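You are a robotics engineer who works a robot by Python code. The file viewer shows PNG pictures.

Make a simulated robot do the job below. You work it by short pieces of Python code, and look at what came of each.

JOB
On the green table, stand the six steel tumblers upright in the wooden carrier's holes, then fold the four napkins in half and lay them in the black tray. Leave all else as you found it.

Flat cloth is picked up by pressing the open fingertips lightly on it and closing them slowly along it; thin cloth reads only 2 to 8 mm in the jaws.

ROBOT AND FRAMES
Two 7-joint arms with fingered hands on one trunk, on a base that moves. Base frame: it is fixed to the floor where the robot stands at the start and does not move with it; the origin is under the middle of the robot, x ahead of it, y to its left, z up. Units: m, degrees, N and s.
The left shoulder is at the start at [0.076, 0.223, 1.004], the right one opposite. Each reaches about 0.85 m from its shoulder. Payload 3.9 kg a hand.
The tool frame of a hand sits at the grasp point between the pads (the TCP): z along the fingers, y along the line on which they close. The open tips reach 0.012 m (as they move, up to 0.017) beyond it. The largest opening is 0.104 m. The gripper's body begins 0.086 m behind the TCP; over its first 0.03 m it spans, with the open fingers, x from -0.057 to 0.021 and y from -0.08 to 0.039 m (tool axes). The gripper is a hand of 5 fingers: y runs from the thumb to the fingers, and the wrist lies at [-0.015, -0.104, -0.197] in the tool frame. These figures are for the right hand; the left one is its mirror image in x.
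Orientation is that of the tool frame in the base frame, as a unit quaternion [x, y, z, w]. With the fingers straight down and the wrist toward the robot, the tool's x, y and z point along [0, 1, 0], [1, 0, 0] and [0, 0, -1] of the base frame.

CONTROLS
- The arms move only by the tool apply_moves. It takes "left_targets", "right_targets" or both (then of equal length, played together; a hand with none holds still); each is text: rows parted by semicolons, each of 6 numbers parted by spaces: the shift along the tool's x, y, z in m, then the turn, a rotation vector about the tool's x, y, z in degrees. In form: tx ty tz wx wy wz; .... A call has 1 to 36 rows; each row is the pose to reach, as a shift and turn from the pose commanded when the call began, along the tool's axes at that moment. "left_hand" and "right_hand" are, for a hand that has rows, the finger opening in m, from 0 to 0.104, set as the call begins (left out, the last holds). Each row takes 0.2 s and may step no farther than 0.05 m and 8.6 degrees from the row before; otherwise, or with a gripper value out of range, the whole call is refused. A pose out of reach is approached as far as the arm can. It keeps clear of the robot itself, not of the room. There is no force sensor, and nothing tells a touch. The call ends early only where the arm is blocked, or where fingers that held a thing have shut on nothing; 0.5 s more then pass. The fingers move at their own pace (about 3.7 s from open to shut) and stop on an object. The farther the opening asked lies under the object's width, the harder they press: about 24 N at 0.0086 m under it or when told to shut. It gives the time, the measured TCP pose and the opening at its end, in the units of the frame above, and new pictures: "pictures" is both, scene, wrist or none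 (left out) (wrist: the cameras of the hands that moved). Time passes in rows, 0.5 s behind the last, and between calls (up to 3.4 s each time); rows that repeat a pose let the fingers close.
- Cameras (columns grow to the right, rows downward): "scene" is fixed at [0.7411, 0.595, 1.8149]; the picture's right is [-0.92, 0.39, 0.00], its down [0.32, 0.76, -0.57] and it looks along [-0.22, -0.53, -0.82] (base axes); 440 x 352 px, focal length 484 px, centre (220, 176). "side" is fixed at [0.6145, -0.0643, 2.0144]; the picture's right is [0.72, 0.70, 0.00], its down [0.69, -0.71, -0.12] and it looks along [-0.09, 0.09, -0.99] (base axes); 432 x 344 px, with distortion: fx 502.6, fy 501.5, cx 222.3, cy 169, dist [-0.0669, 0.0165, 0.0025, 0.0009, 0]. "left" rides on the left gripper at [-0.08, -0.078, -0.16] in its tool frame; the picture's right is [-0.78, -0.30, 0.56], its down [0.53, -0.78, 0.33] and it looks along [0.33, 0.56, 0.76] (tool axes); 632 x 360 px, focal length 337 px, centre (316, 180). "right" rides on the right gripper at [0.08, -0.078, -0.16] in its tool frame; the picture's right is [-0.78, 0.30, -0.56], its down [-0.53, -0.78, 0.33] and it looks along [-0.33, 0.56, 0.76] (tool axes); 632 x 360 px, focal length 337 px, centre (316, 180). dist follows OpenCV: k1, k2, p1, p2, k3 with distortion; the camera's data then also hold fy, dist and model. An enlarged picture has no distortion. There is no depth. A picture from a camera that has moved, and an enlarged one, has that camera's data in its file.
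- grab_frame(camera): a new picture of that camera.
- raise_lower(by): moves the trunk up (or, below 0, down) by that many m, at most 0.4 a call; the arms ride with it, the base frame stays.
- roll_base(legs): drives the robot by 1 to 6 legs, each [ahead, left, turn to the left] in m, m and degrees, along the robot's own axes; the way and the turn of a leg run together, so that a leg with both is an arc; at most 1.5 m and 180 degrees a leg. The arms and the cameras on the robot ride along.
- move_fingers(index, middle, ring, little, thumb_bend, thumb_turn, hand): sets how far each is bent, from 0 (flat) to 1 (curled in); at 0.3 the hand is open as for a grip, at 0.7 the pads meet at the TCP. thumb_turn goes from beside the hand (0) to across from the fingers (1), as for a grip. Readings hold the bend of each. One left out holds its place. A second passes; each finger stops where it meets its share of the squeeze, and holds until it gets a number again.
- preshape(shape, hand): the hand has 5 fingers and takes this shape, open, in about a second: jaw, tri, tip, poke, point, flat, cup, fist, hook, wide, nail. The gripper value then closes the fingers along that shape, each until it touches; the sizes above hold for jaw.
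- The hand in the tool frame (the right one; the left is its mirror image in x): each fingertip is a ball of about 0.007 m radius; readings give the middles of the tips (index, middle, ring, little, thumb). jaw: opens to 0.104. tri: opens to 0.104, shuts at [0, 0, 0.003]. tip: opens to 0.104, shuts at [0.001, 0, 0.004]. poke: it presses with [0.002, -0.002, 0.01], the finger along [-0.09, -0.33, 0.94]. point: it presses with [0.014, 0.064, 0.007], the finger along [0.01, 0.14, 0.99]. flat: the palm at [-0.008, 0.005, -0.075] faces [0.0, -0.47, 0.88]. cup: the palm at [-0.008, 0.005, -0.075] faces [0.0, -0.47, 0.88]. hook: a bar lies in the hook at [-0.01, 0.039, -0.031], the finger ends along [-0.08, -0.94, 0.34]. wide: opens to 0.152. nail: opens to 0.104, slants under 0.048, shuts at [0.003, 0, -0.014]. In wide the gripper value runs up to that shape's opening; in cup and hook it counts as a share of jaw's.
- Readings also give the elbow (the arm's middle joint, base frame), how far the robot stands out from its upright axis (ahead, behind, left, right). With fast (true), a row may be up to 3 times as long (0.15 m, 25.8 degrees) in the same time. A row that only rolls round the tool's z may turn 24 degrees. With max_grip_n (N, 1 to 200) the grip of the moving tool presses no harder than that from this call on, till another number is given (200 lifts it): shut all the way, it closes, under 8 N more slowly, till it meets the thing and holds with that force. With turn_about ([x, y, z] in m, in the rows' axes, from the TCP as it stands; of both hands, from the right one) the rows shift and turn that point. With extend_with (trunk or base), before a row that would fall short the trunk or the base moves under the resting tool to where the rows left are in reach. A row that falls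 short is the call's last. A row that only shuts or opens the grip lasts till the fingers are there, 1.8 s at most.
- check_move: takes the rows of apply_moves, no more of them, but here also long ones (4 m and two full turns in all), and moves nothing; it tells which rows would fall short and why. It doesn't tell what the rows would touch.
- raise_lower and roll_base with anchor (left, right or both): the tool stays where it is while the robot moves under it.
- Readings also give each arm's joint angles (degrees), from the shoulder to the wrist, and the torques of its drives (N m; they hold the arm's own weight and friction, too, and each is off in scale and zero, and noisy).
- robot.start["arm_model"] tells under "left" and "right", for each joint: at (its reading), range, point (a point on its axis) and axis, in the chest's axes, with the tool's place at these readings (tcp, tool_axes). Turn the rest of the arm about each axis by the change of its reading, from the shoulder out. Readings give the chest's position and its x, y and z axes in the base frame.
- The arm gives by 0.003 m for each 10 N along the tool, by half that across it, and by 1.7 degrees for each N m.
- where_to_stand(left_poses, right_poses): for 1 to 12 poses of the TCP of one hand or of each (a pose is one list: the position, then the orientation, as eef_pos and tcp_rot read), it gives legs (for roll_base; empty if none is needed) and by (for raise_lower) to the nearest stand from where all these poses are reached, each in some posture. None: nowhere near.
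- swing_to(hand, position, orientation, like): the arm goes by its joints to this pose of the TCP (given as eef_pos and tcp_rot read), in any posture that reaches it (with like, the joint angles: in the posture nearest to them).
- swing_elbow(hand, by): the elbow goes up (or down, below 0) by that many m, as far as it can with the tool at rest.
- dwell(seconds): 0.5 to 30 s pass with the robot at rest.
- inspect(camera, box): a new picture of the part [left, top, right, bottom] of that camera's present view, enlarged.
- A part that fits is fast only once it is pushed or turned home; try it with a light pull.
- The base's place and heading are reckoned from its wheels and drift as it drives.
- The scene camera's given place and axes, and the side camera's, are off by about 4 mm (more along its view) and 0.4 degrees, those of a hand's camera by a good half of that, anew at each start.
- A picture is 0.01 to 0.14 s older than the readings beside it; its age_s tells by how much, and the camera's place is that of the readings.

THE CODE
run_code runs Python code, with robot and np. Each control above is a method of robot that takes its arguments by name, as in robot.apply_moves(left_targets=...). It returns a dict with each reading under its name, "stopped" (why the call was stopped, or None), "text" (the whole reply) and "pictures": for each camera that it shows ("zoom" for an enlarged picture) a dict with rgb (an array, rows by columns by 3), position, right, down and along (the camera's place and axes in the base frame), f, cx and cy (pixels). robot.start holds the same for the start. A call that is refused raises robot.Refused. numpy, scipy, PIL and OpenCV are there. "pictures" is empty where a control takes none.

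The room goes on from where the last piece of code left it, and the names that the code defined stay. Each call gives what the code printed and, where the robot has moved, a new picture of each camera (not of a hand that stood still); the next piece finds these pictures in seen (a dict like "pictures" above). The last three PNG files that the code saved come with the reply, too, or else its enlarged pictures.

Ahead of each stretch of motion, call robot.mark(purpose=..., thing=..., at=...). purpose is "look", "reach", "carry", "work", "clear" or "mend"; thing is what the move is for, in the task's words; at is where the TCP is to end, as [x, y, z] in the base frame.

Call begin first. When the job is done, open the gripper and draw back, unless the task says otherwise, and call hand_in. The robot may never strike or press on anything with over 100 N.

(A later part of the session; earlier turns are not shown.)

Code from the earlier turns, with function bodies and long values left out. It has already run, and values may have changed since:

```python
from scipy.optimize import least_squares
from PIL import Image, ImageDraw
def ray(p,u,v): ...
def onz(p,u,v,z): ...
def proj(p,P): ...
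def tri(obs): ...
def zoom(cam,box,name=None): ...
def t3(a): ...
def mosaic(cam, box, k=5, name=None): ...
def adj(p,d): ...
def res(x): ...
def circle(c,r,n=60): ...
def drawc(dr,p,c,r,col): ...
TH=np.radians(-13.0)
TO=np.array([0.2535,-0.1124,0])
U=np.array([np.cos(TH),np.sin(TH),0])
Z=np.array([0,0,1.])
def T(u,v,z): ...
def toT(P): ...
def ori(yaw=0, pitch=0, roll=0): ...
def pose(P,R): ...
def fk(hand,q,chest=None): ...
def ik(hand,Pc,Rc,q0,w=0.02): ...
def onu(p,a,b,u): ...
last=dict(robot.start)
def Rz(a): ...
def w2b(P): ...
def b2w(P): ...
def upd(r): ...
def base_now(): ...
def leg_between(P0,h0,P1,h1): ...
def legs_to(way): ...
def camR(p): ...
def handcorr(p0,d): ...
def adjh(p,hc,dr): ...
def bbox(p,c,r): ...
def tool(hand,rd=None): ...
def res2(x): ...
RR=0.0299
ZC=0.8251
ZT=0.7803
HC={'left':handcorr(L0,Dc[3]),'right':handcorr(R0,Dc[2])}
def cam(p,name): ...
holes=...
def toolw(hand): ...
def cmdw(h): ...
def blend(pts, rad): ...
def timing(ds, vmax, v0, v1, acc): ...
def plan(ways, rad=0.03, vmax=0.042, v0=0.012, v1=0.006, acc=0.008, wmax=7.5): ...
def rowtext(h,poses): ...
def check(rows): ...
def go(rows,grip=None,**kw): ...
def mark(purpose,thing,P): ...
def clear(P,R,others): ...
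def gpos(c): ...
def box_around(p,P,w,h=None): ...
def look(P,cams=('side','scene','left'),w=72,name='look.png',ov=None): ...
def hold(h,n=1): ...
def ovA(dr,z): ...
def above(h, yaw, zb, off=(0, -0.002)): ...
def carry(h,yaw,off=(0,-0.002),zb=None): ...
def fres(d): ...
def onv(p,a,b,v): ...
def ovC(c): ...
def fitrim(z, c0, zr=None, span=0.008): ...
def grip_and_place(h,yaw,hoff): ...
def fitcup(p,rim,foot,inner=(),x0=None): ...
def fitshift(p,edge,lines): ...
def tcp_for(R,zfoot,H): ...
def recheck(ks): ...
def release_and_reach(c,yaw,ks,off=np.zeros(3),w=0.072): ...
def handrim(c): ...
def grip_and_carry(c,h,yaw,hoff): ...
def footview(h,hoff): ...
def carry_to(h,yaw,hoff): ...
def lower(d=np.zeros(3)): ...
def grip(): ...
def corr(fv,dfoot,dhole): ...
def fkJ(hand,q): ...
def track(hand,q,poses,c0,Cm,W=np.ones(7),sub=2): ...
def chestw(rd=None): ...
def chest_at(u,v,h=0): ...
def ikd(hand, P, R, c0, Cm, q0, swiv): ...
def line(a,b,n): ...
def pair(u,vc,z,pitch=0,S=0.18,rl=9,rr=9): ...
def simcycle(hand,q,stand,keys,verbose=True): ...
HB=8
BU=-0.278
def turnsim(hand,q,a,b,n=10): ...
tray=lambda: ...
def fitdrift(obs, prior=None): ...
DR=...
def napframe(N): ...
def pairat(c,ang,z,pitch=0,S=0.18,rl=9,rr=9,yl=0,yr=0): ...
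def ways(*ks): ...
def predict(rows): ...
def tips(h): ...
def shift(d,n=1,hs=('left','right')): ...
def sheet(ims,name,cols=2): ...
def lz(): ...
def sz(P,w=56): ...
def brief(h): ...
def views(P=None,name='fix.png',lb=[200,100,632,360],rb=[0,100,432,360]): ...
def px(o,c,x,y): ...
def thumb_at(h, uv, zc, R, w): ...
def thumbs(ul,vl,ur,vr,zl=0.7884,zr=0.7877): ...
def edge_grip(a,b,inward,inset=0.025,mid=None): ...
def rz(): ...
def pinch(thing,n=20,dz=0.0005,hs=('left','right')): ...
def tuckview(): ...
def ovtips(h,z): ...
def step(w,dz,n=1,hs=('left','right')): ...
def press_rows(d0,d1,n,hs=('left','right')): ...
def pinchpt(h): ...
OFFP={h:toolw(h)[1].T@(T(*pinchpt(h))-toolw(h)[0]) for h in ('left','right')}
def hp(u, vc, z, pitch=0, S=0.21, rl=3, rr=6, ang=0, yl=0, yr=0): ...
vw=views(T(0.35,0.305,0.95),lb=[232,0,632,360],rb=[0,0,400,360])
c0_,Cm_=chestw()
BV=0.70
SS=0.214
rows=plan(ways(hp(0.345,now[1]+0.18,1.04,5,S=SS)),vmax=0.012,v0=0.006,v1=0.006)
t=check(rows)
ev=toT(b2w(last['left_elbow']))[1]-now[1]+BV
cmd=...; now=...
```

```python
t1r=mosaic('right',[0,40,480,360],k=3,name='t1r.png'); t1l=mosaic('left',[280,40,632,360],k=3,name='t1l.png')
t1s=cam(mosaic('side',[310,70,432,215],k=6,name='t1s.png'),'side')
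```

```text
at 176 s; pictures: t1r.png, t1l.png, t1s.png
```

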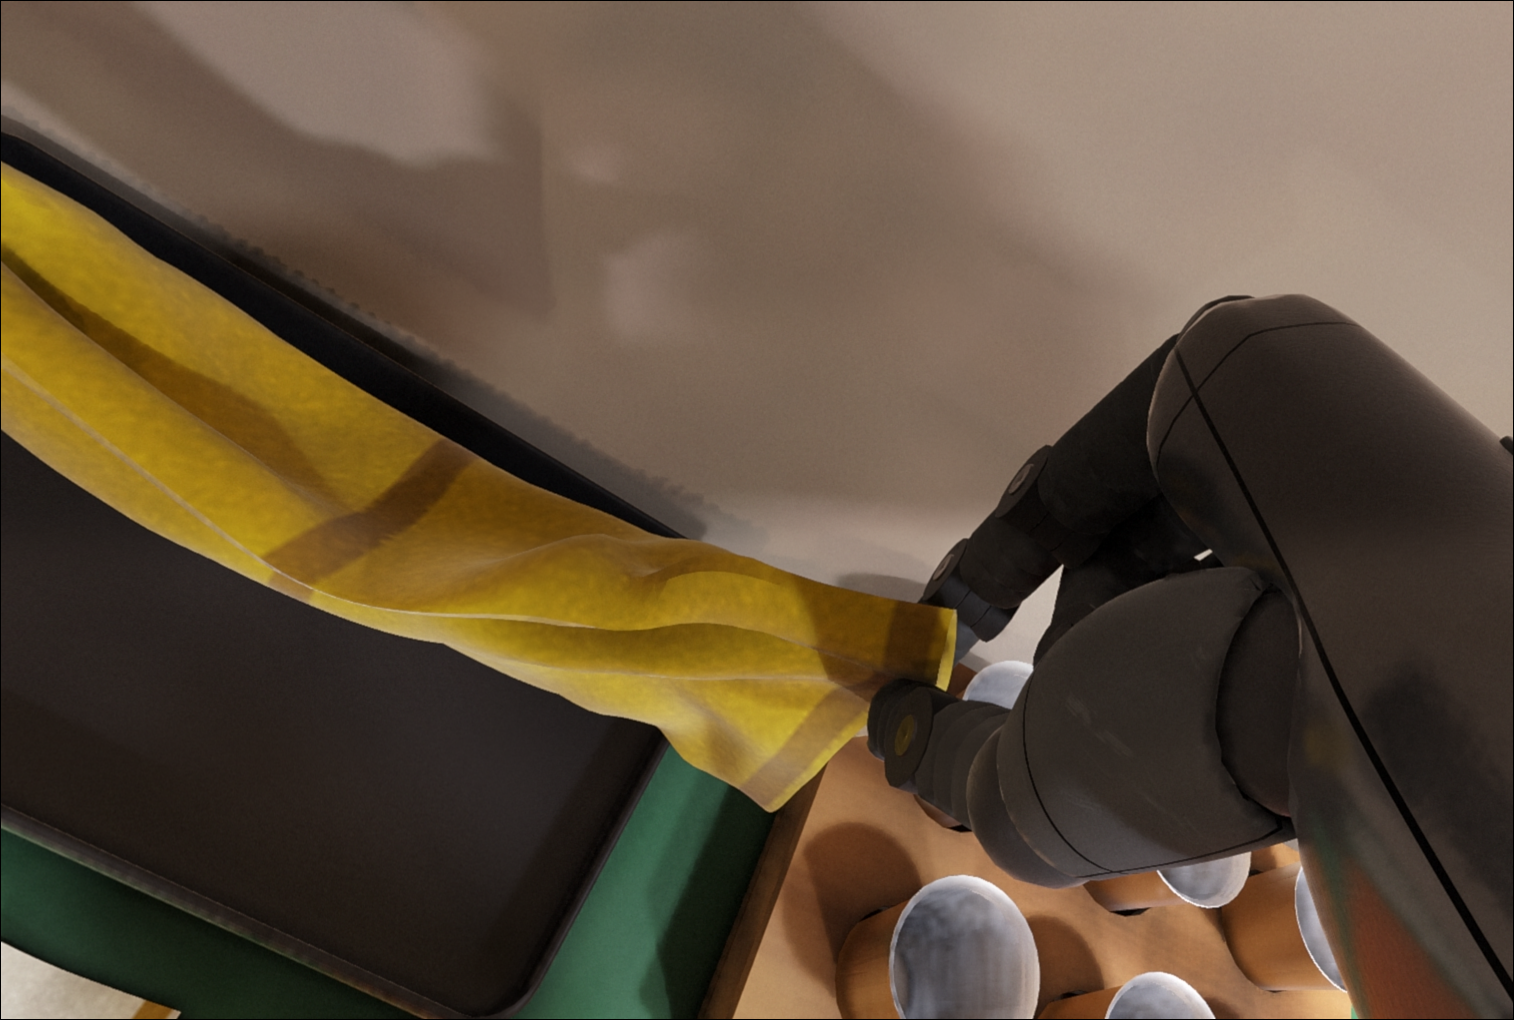

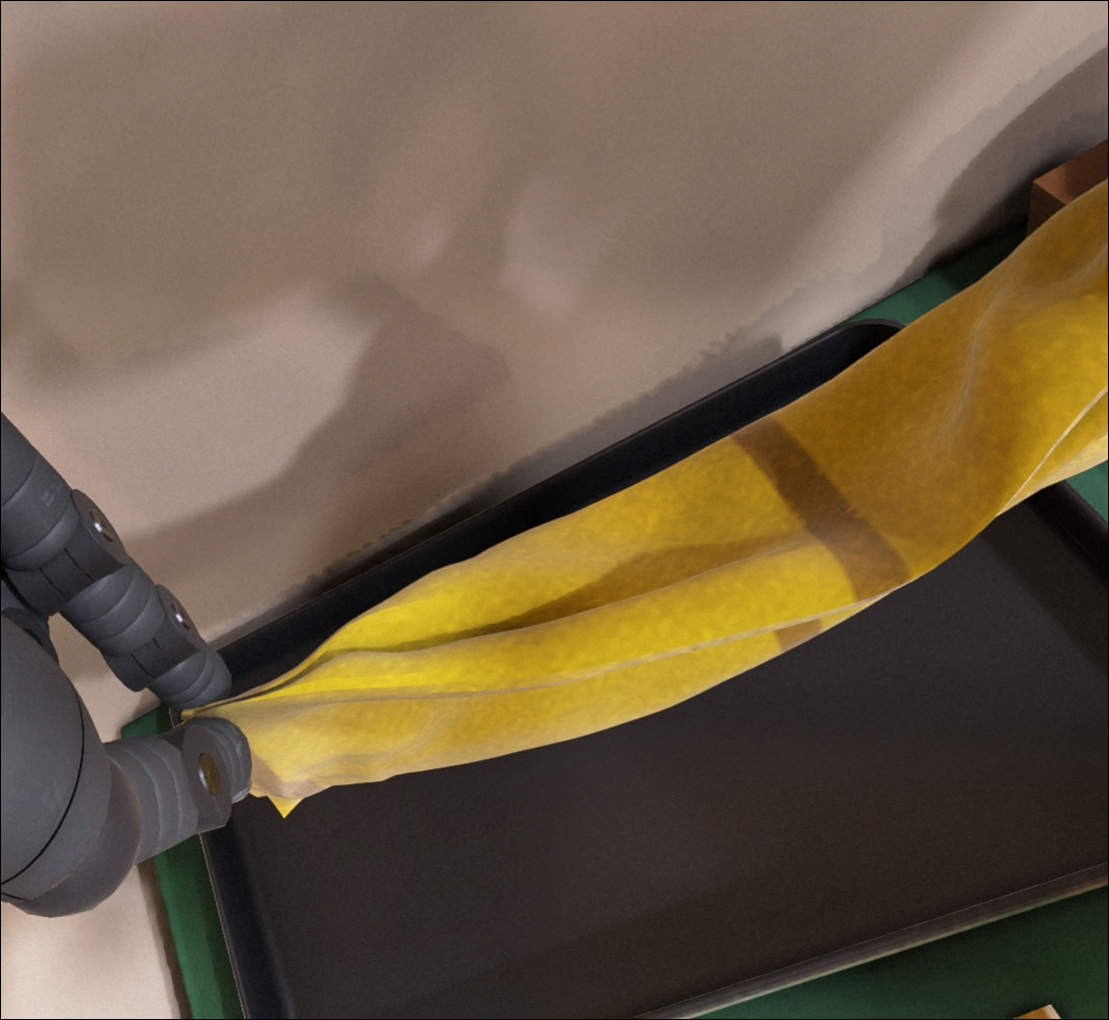

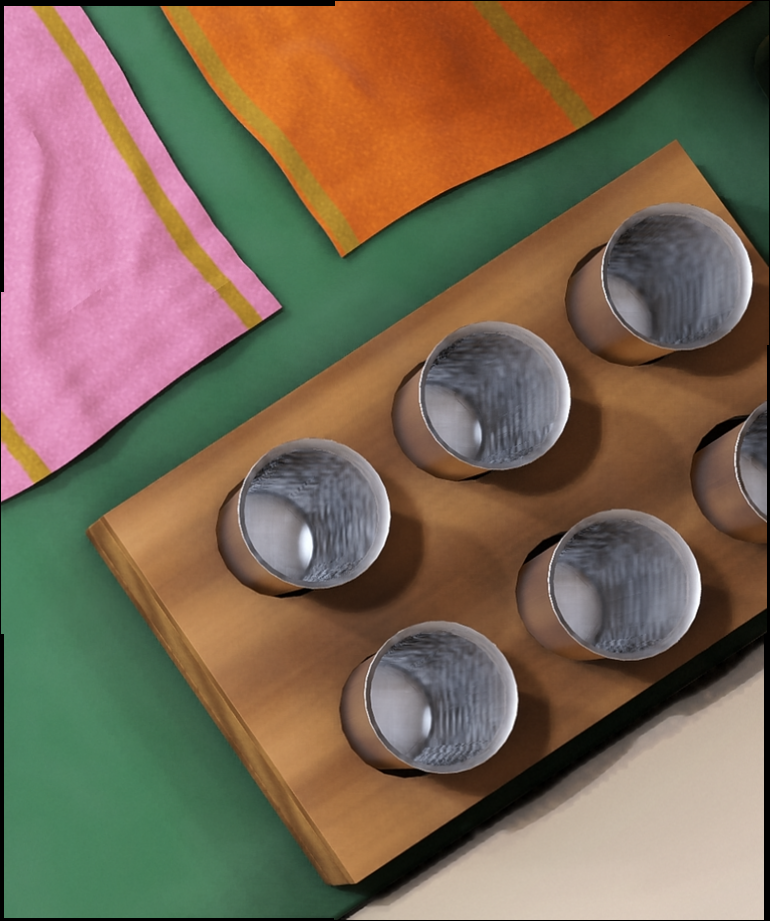

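```python
cNR2,cFR2,cNL2=[onz(t1s,*uv,ZC) for uv in ((105,515),(356,883),(676,141))]; cFL2=cFR2+cNL2-cNR2; print(toT(cNR2),toT(cFR2),toT(cNL2),toT(cFL2))
ZR2=0.8727; rimsW={k:onz(t1s,*uv,ZR2) for k,uv in {'n1':(314,513.5),'n2':(495,395.5),'n3':(677,277),'f1':(441.5,697),'f2':(624.5,585)}.items()}
print({k:np.round((rimsW[k]-holes[k])[:2]*1000,1).tolist() for k in rimsW})
def f(d):
    a,b=adjh(t1r,HC['right'],d),adjh(t1l,HC['left'],d)
    r=list((onz(b,1031,183,ZC)-cFL2)[:2]*1000)+list((bbox(a,rimsW['n3'],RR)[:3]-[889,875,1040])/3)
    r+=[(toT(onz(a,*uv,ZC))[1]-toT(cNL2)[1])*1000 for uv in ((825,770),(735,1018))]
    r+=[(toT(onz(b,*uv,ZT))[0]-0.503)*500 for uv in ((119,732),(1010,222))]
    return np.array(r)
s_=least_squares(f,DR,x_scale=1e-3); print(s_.x,np.degrees(s_.x[2]),np.round(s_.fun,1))
old=toolw('left')[0]; DR=s_.x.copy(); print('left hand really',toT(toolw('left')[0]),'thought',toT(old))
Pb,hb=base_now(); now=[*toT(Pb)[:2],np.degrees(hb-TH)]; print(now)
a,b=cam(t1r,'right'),cam(t1l,'left')
print('table corner',toT(onz(b,119,732,ZT)),toT(onz(b,188,1018,ZT)),'white FR',toT(onz(b,1050,1005,.784)),toT(onz(a,181,1015,.784)))
for n,L in {'far':[(a,(0,130)),(a,(675,533)),(b,(225,650)),(b,(840,325))],'near':[(a,(0,803)),(a,(455,1015)),(b,(640,1015)),(b,(1108,860))],'left':[(b,(200,840)),(b,(240,1018))],'right':[(a,(668,745)),(a,(535,990)),(b,(1065,480)),(b,(1108,530))]}.items():
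    print(n,[np.round(toT(onz(p,*uv,0.82))[:2],3).tolist() for p,uv in L])
```

```text
[0.3101 0.4326 0.8251] [0.4887 0.4325 0.8251] [0.3097 0.72   0.8251] [0.4883 0.7199 0.8251]
{'n1': [-0.5, 1.3], 'n2': [-0.5, 0.3], 'n3': [0.1, 0.6], 'f1': [-1.6, 1.6], 'f2': [0.9, -1.5]}
[-0.0051  0.0079 -0.0092] -0.5282514472968103 [ 0.8  0.9 -0.6 -1.6 -0.6  0.4  0.1  0.5  0.8]
left hand really [0.3616 0.989  1.0434] thought [0.3539 0.9904 1.0434]
[np.float64(-0.2801054145125911), np.float64(0.7000682851585187), np.float64(8.27174855270319)]
table corner [0.5039 1.1535 0.7803] [0.3667 1.1552 0.7803] white FR [0.274  0.8738 0.784 ] [0.2715 0.8732 0.784 ]
far [[0.491, 1.093], [0.478, 0.816], [0.491, 1.067], [0.48, 0.794]]
near [[0.301, 0.942], [0.294, 0.804], [0.305, 0.975], [0.299, 0.843]]
left [[0.418, 1.106], [0.35, 1.111]]
right [[0.397, 0.781], [0.308, 0.785], [0.394, 0.781], [0.376, 0.784]]
at 176 s; pictures: none, as the robot has not moved
```

```python
TA=-2.5; VC=0.940
def tp(u,z,pitch,S=None,vc=None,**k): return hp(u,vc or VC,z,pitch,S=S or SS,ang=TA,**k)
rows=plan(ways(tp(0.435,0.99,12),tp(0.447,0.93,12)),rad=0.04,vmax=0.02,v0=0.006,v1=0.004,acc=0.003); predict(rows); t=check(rows); print(t)
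if t.startswith('every'):
    mark('carry','yellow napkin',T(0.345,0.94,0.802)); go(rows); brief('left'); brief('right')
def handviews(name='hands.png',lb=[200,40,632,360],rb=[0,40,432,360],k=2):
    o={'left':cam(mosaic('left',lb,k=k),'left'),'right':cam(mosaic('right',rb,k=k),'right')}
    S_=Image.new('RGB',(2000,max(x['rgb'].shape[0] for x in o.values()))); S_.paste(Image.fromarray(o['left']['rgb']),(0,0)); S_.paste(Image.fromarray(o['right']['rgb']),(1000,0)); S_.save(name); return o
hv=handviews()
```

```text
left 13 rows, margin J6 25 elbow end [0.02 1.02 1.07] elbow vmax 1.039 wrist vmax 1.080
right 13 rows, margin J2 16 elbow end [0.09 0.59 1.16] elbow vmax 0.588 wrist vmax 0.803
cameras apart 0.074
every row is in reach
left 13 rows; at [0.4617 1.0479 0.935 ] off [ 0.2 -0.2  0.3] deg 0.15 w 0.0 q [76.4, 10.3, -15.2, 30.7, 31.9, -54.6, -14.3] elbow [0.022 1.022 1.063]
right 13 rows; at [0.4435 0.8325 0.933 ] off [-0.3 -0.2  0.4] deg 0.33 w 0.0035 q [92.6, -4.5, -97.6, 40.0, -128.8, 55.3, -107.3] elbow [0.097 0.574 1.132]
["left joints allow a turn about the tool's z of: [10.0, -50.0]", "right joints allow a turn about the tool's z of: [20.0, -40.0]"]
   index [0.4592 1.0454 0.9324] thumb [0.4461 1.0481 0.9289] tq [25.79, 0.48, 0.92, 9.3]
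   index [0.4507 0.8329 0.9306] thumb [0.4358 0.8326 0.928 ] tq [20.56, -0.61, 3.86, -0.62]
at 180 s; pictures: scene, right, left, side, hands.png
```

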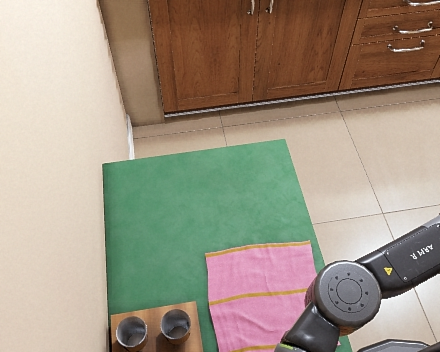

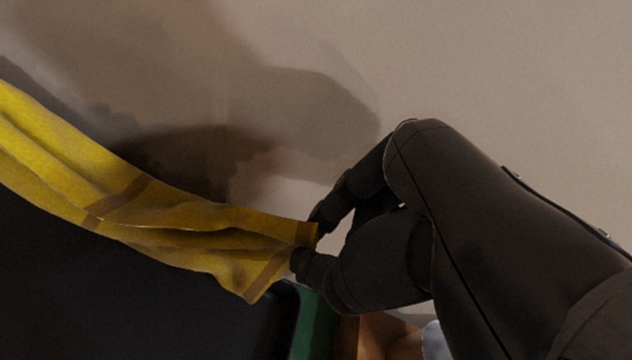

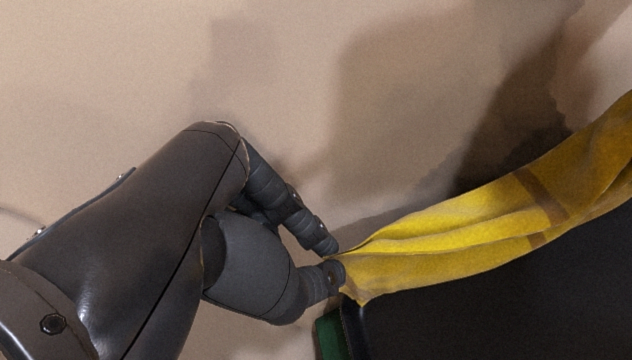

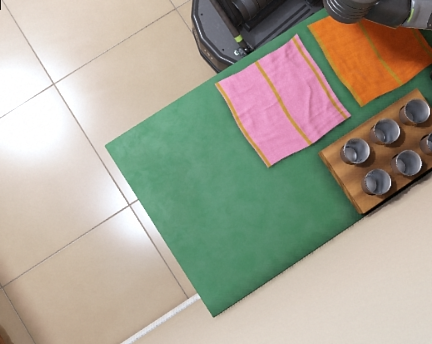

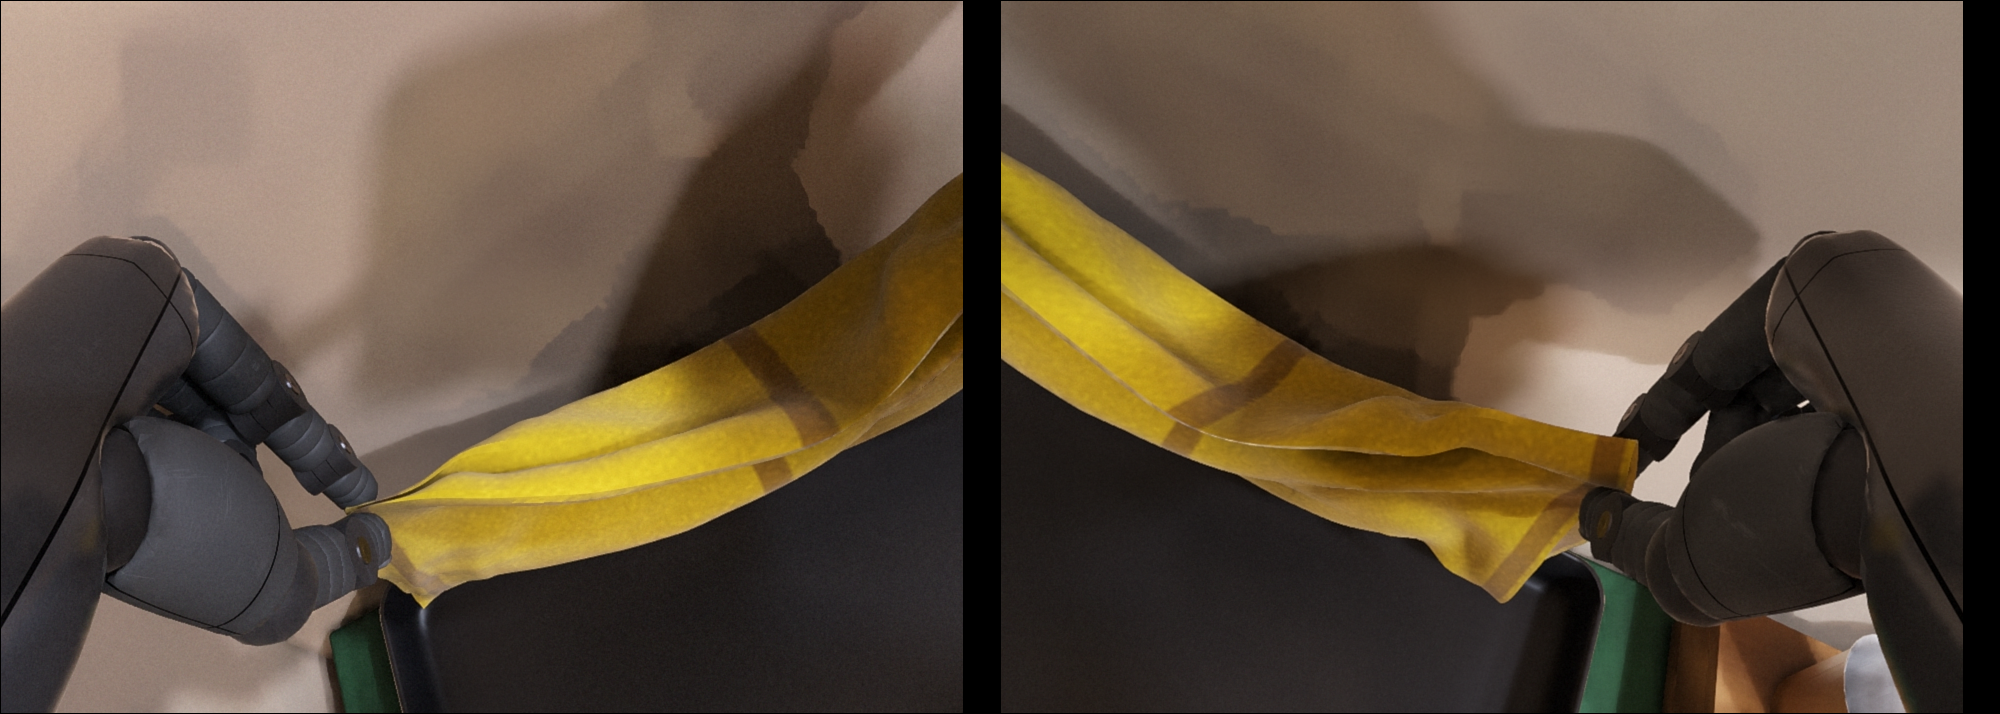

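```python
def hx(o,x,y): return (o['left'],x,y) if x<1000 else (o['right'],x-1000,y)
for n,(a,b) in {'stripe low':((777,487),(1175,447)),'stripe crease':((820,444),(1182,418))}.items():
    X,e=tri([hx(hv,*a),hx(hv,*b)]); print(n,toT(X),e)
rows=plan(ways(tp(0.447,0.915,12),tp(0.41,0.87,12),tp(0.385,0.843,12)),rad=0.012,vmax=0.012,v0=0.004,v1=0.005,acc=0.003); predict(rows); t=check(rows); print(t)
if t.startswith('every'): go(rows); brief('left'); brief('right')
hv=handviews()
```

```text
stripe low [0.4366 0.948  0.8578] [0.0004, 0.0004]
stripe crease [0.4223 0.941  0.9047] [0.0001, 0.0001]
left 11 rows, margin J4 26 elbow end [-0.04  1.05  0.96] elbow vmax 1.045 wrist vmax 1.080
right 11 rows, margin J2 18 elbow end [0.1  0.54 1.09] elbow vmax 0.581 wrist vmax 0.803
cameras apart 0.075
every row is in reach
left 11 rows; at [0.3993 1.0481 0.8475] off [-0.2  0.1 -0.2] deg 0.15 w 0.0 q [54.4, 15.7, -13.8, 57.9, 31.0, -57.6, -8.4] elbow [-0.039  1.044  0.954]
right 11 rows; at [0.3813 0.8331 0.8463] off [-0.4  0.5  0.7] deg 0.33 w 0.0035 q [85.8, 1.5, -101.6, 59.4, -142.3, 60.2, -88.7] elbow [0.101 0.54  1.091]
["left joints allow a turn about the tool's z of: [40.0, -90.0]", "right joints allow a turn about the tool's z of: [40.0, -50.0]"]
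   index [0.3968 1.0456 0.8449] thumb [0.3837 1.0483 0.8414] tq [23.56, 0.45, 2.43, 8.15]
   index [0.3885 0.8336 0.8439] thumb [0.3735 0.8333 0.8413] tq [19.28, -1.21, 5.08, 0.41]
at 183 s; pictures: scene, right, left, side, hands.png
```

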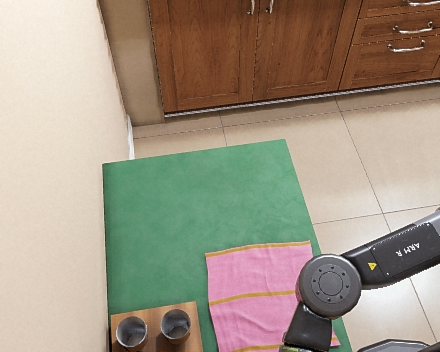

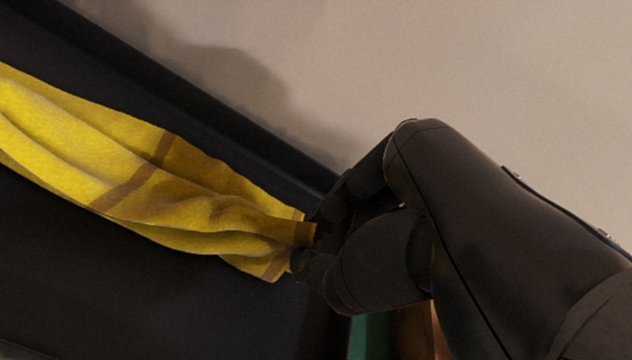

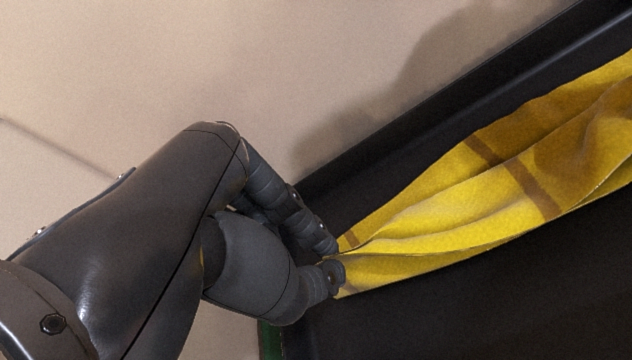

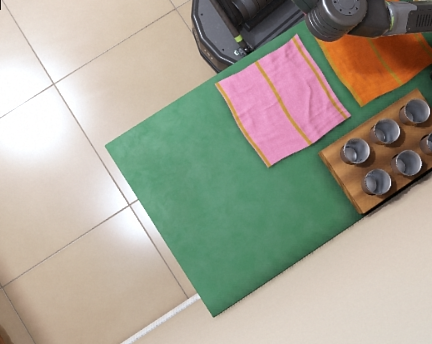

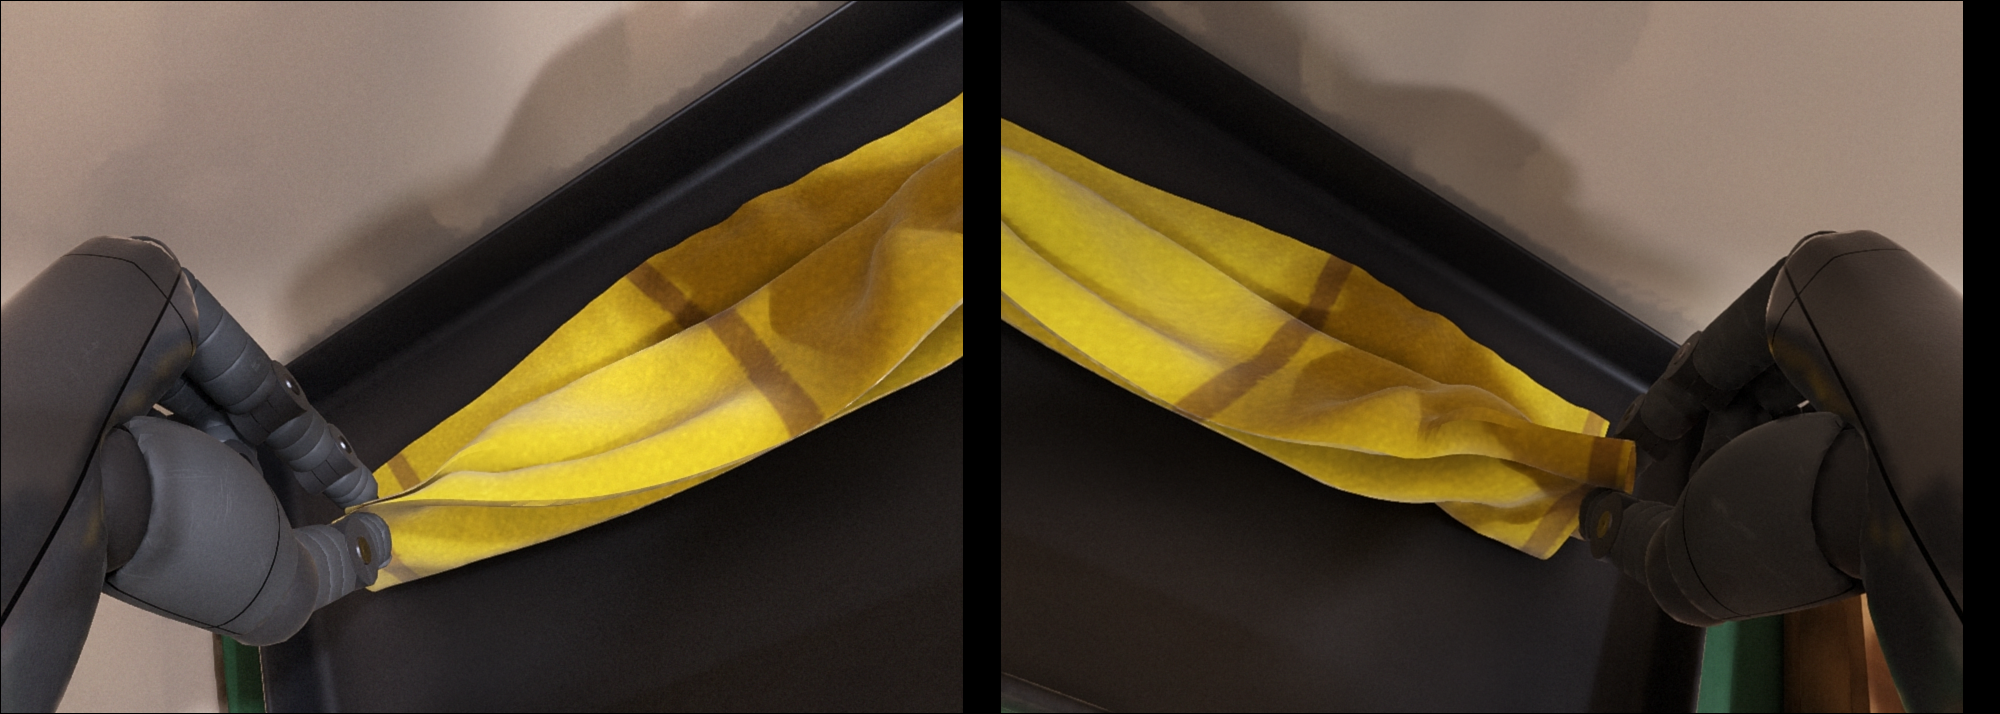

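```python
for n,(a,b) in {'far edge':((639,263),(1338,260)),'crease':((806,425),(1188,410))}.items():
    X,e=tri([hx(hv,*a),hx(hv,*b)]); print(n,toT(X),e)
print('FR',toT(onz(*hx(hv,1609,422),0.788)),'FL edge',toT(onz(*hx(hv,380,465),0.788)))
rows=plan(ways(tp(0.355,0.820,12),tp(0.338,0.808,12)),rad=0.012,vmax=0.012,v0=0.005,v1=0.003,acc=0.003); predict(rows); t=check(rows); print(t)
if t.startswith('every'): go(rows); brief('left'); brief('right')
hv=handviews()
```

```text
far edge [0.4486 0.939  0.7997] [0.0018, 0.0018]
crease [0.3632 0.9414 0.8196] [0.0012, 0.0012]
FR [0.4471 0.8197 0.788 ] FL edge [0.4448 1.0581 0.788 ]
left 7 rows, margin J2 39 elbow end [-0.08  1.06  0.91] elbow vmax 1.056 wrist vmax 1.080
right 7 rows, margin J5 16 elbow end [0.1  0.53 1.07] elbow vmax 0.542 wrist vmax 0.803
cameras apart 0.075
every row is in reach
left 7 rows; at [0.3514 1.0475 0.8134] off [-1.2 -0.2  0.7] deg 0.15 w 0.0 q [43.0, 18.8, -12.3, 71.4, 30.8, -58.8, -5.5] elbow [-0.086  1.055  0.912]
right 7 rows; at [0.3348 0.8325 0.8115] off [-0.  -0.2  0.9] deg 0.28 w 0.0035 q [83.1, 3.8, -104.3, 69.6, -148.1, 65.2, -79.4] elbow [0.1   0.527 1.075]
["left joints allow a turn about the tool's z of: [60.0, -110.0]", "right joints allow a turn about the tool's z of: [60.0, -60.0]"]
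   index [0.3488 1.045  0.8108] thumb [0.3358 1.0478 0.8073] tq [21.24, 2.02, 2.56, 8.35]
   index [0.342  0.8329 0.8091] thumb [0.3271 0.8327 0.8065] tq [17.55, -2.0, 5.57, 0.66]
at 185 s; pictures: scene, right, left, side, hands.png
```

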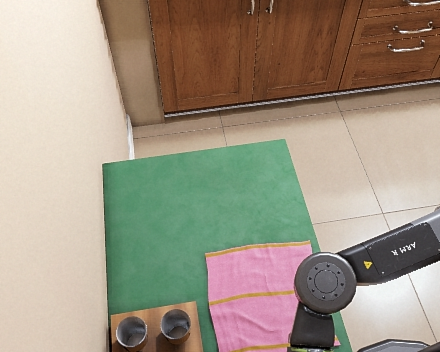

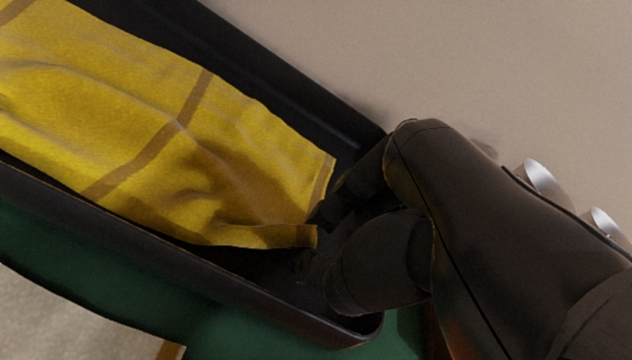

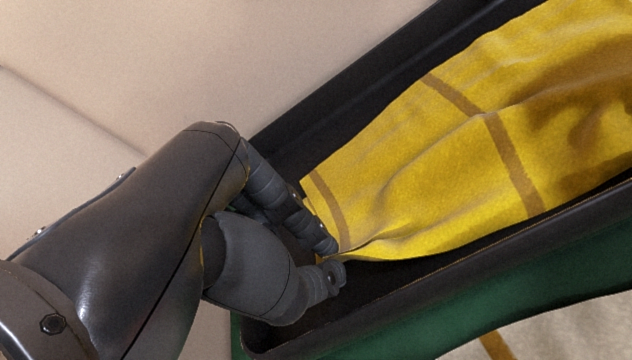

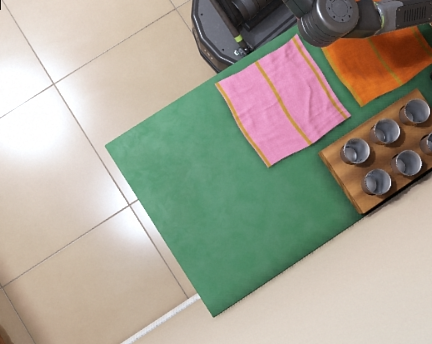

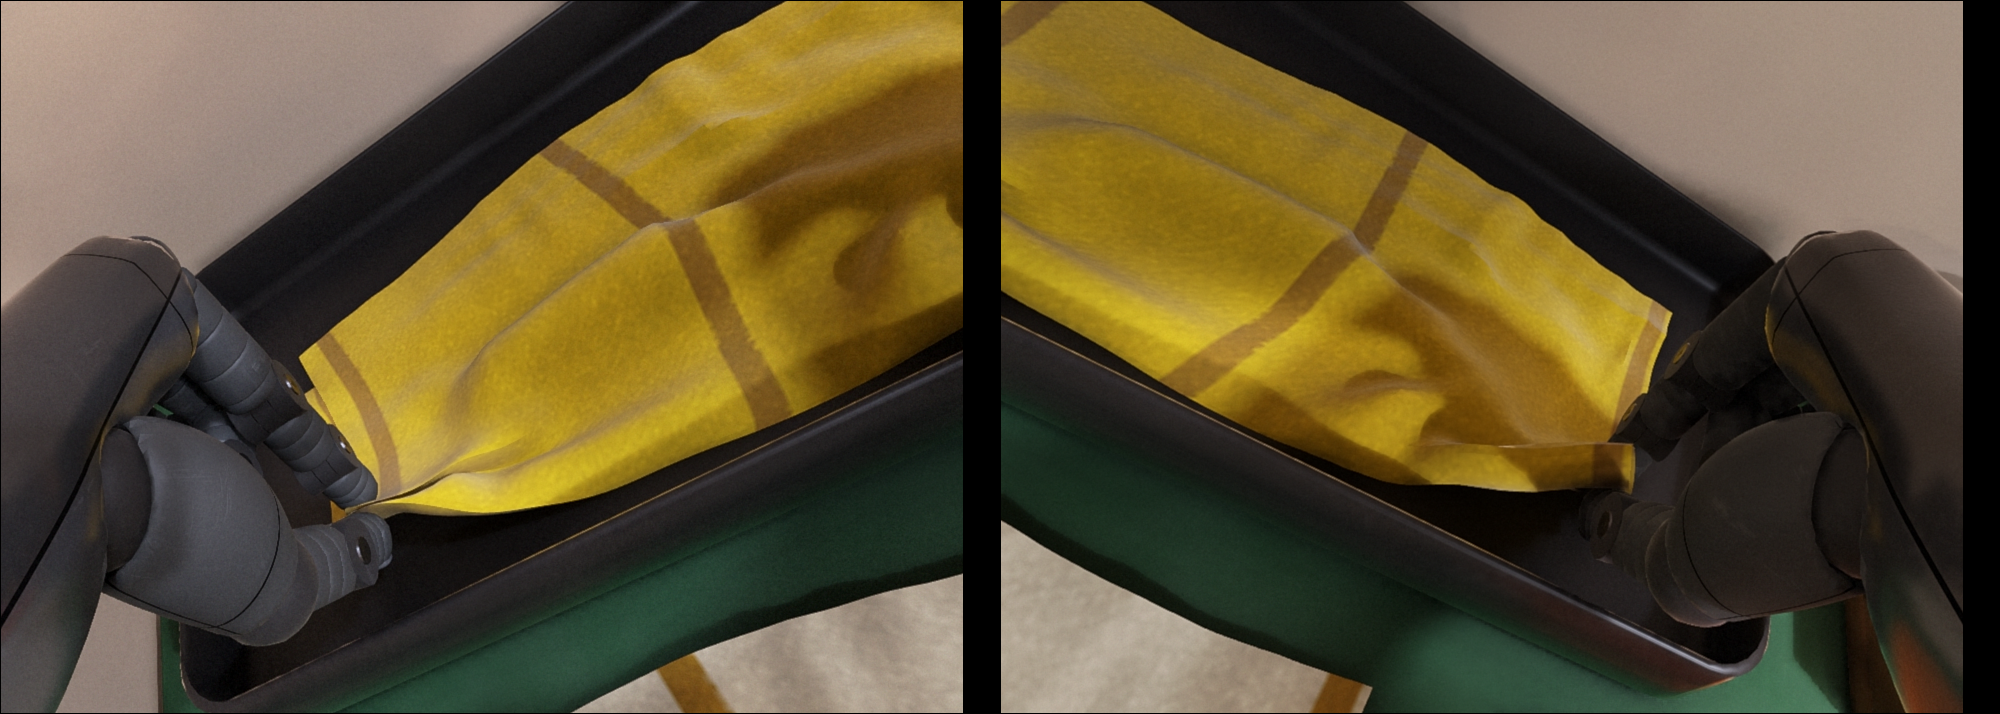

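```python
def hands_to(dl,dr=None):
    dr=dl if dr is None else dr
    return {'left':(cmdw('left')[0]+T(*dl)-TO,cmdw('left')[1]),'right':(cmdw('right')[0]+T(*dr)-TO,cmdw('right')[1])}
rel={h:[(cmdw(h)[0]+(0.004*U+0.008*Z)*t,cmdw(h)[1]) for t in (0.1,0.3,0.6,1,1)] for h in ('left','right')}
mark('clear','yellow napkin',T(0.29,0.90,0.92)); go(rel,{'left':0.024,'right':0.024}); brief('left'); brief('right'); film=[lz(),rz()]
rows=plan(ways(hands_to((-0.008,0,0.03)),hp(0.29,0.895,0.92,5,S=0.22)),rad=0.02,vmax=0.025,v0=0.006,v1=0.008,acc=0.004); predict(rows); t=check(rows); print(t)
if t.startswith('every'): go(rows)
sheet(film,'film.png'); hv=handviews(lb=[180,40,632,360],rb=[0,40,452,360])
```

```text
left 5 rows; at [0.3563 1.0476 0.821 ] off [-0.3 -0.4  0.3] deg 0.15 w 0.0241 q [44.4, 18.6, -12.5, 70.6, 30.8, -59.4, -5.5] elbow [-0.08   1.054  0.916]
right 5 rows; at [0.3385 0.8327 0.8182] off [-0.2  0.  -0.4] deg 0.31 w 0.0224 q [83.7, 3.8, -103.9, 69.3, -147.3, 65.0, -80.3] elbow [0.101 0.526 1.078]
["left joints allow a turn about the tool's z of: [60.0, -110.0]", "right joints allow a turn about the tool's z of: [60.0, -50.0]"]
   index [0.3758 1.0462 0.8211] thumb [0.3372 1.0487 0.814 ] tq [20.57, 1.61, 2.71, 8.61]
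   index [0.3579 0.8331 0.8182] thumb [0.3201 0.8341 0.8112] tq [18.75, -1.13, 5.75, 1.12]
left 9 rows, margin J6 28 elbow end [-0.07  1.06  0.93] elbow vmax 1.063 wrist vmax 1.080
right 9 rows, margin J5 18 elbow end [0.11 0.45 1.14] elbow vmax 0.528 wrist vmax 0.803
cameras apart 0.075
every row is in reach
left 9 rows; at [0.3003 1.0058 0.9243] off [-0.1 -0.7  0.9] deg 0.14 w 0.0241 q [48.7, 19.3, -14.1, 90.7, 27.2, -87.5, 8.9] elbow [-0.065  1.061  0.934]
right 9 rows; at [0.2915 0.7846 0.9223] off [-0.2 -0.  -0.1] deg 0.27 w 0.0224 q [95.0, 17.0, -97.3, 91.3, -131.6, 74.7, -87.4] elbow [0.108 0.452 1.145]
["left joints allow a turn about the tool's z of: [100.0, -130.0]", "right joints allow a turn about the tool's z of: [100.0, -60.0]"]
at 189 s; pictures: scene, right, left, side, film.png, hands.png
```

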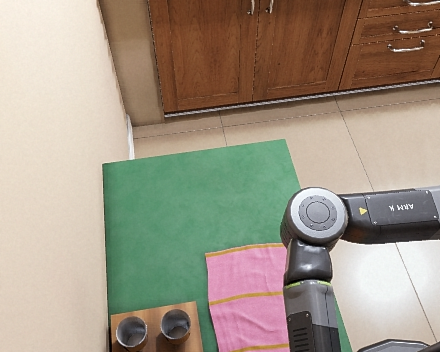

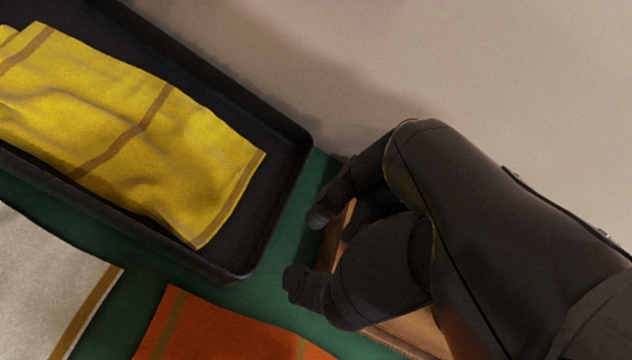

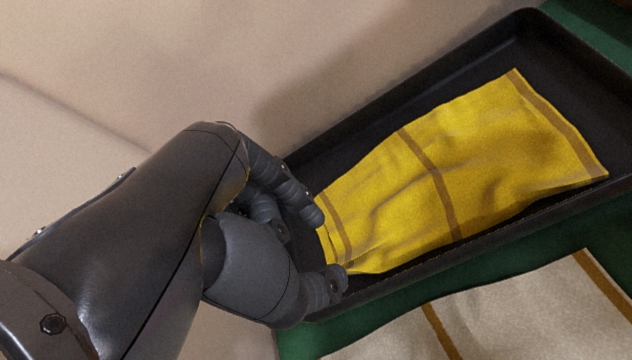

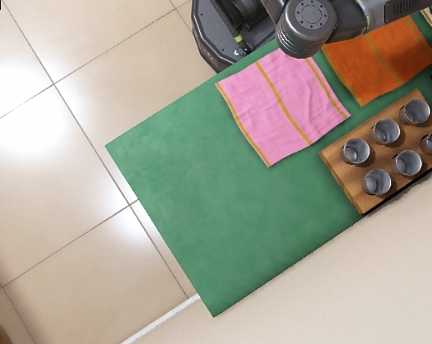

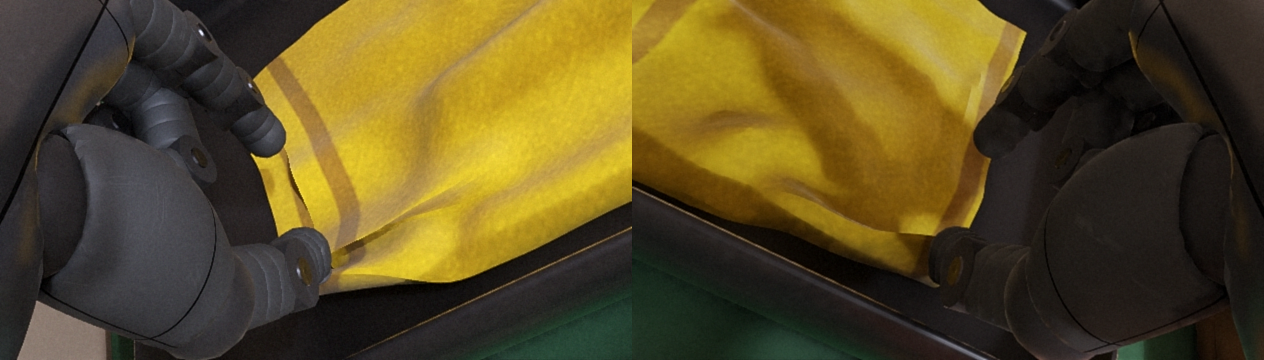

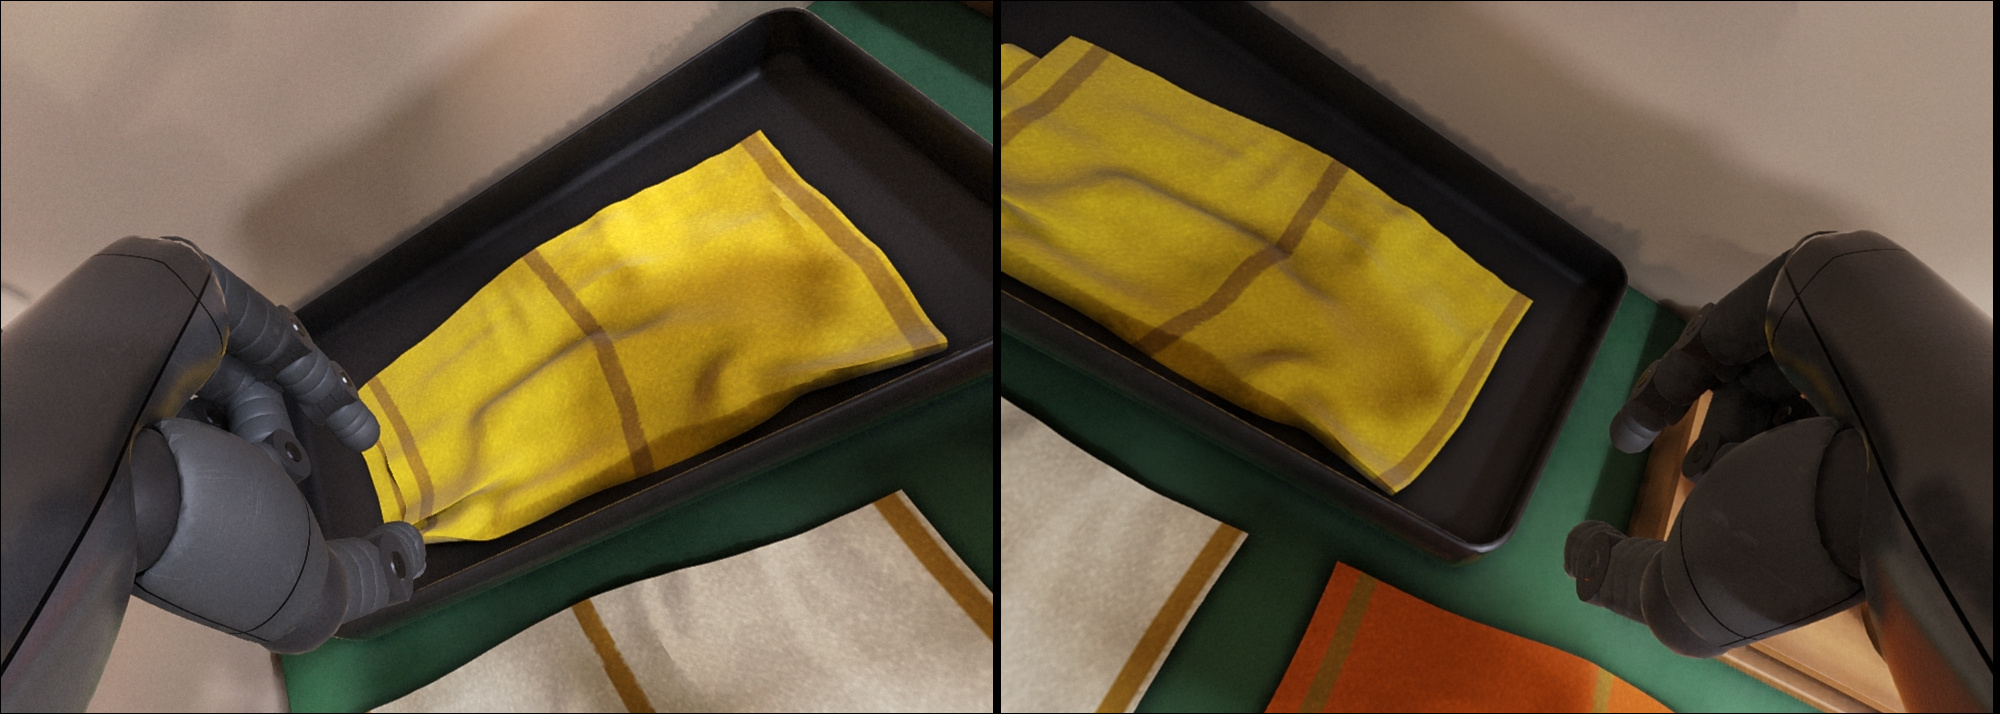

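```python
brief('left');brief('right')
```

```text
   index [0.3197 1.0052 0.922 ] thumb [0.2805 1.0061 0.9198] tq [20.11, 1.71, 3.15, 7.33]
   index [0.3107 0.7858 0.9199] thumb [0.2723 0.7851 0.9176] tq [17.4, -0.87, 6.5, 0.24]
at 189 s; pictures: none, as the robot has not moved
```

```python
hv=handviews()
ov=views(T(0.15,0.72,0.78))
print(OFFP, SS, TA, VC, DR)
```

```text
{'left': array([-0.0014, -0.0105,  0.0026]), 'right': array([ 0.0001, -0.0019,  0.0022])} 0.214 -2.5 0.94 [-0.0051  0.0079 -0.0092]
at 189 s; pictures: hands.png, fix.png
```

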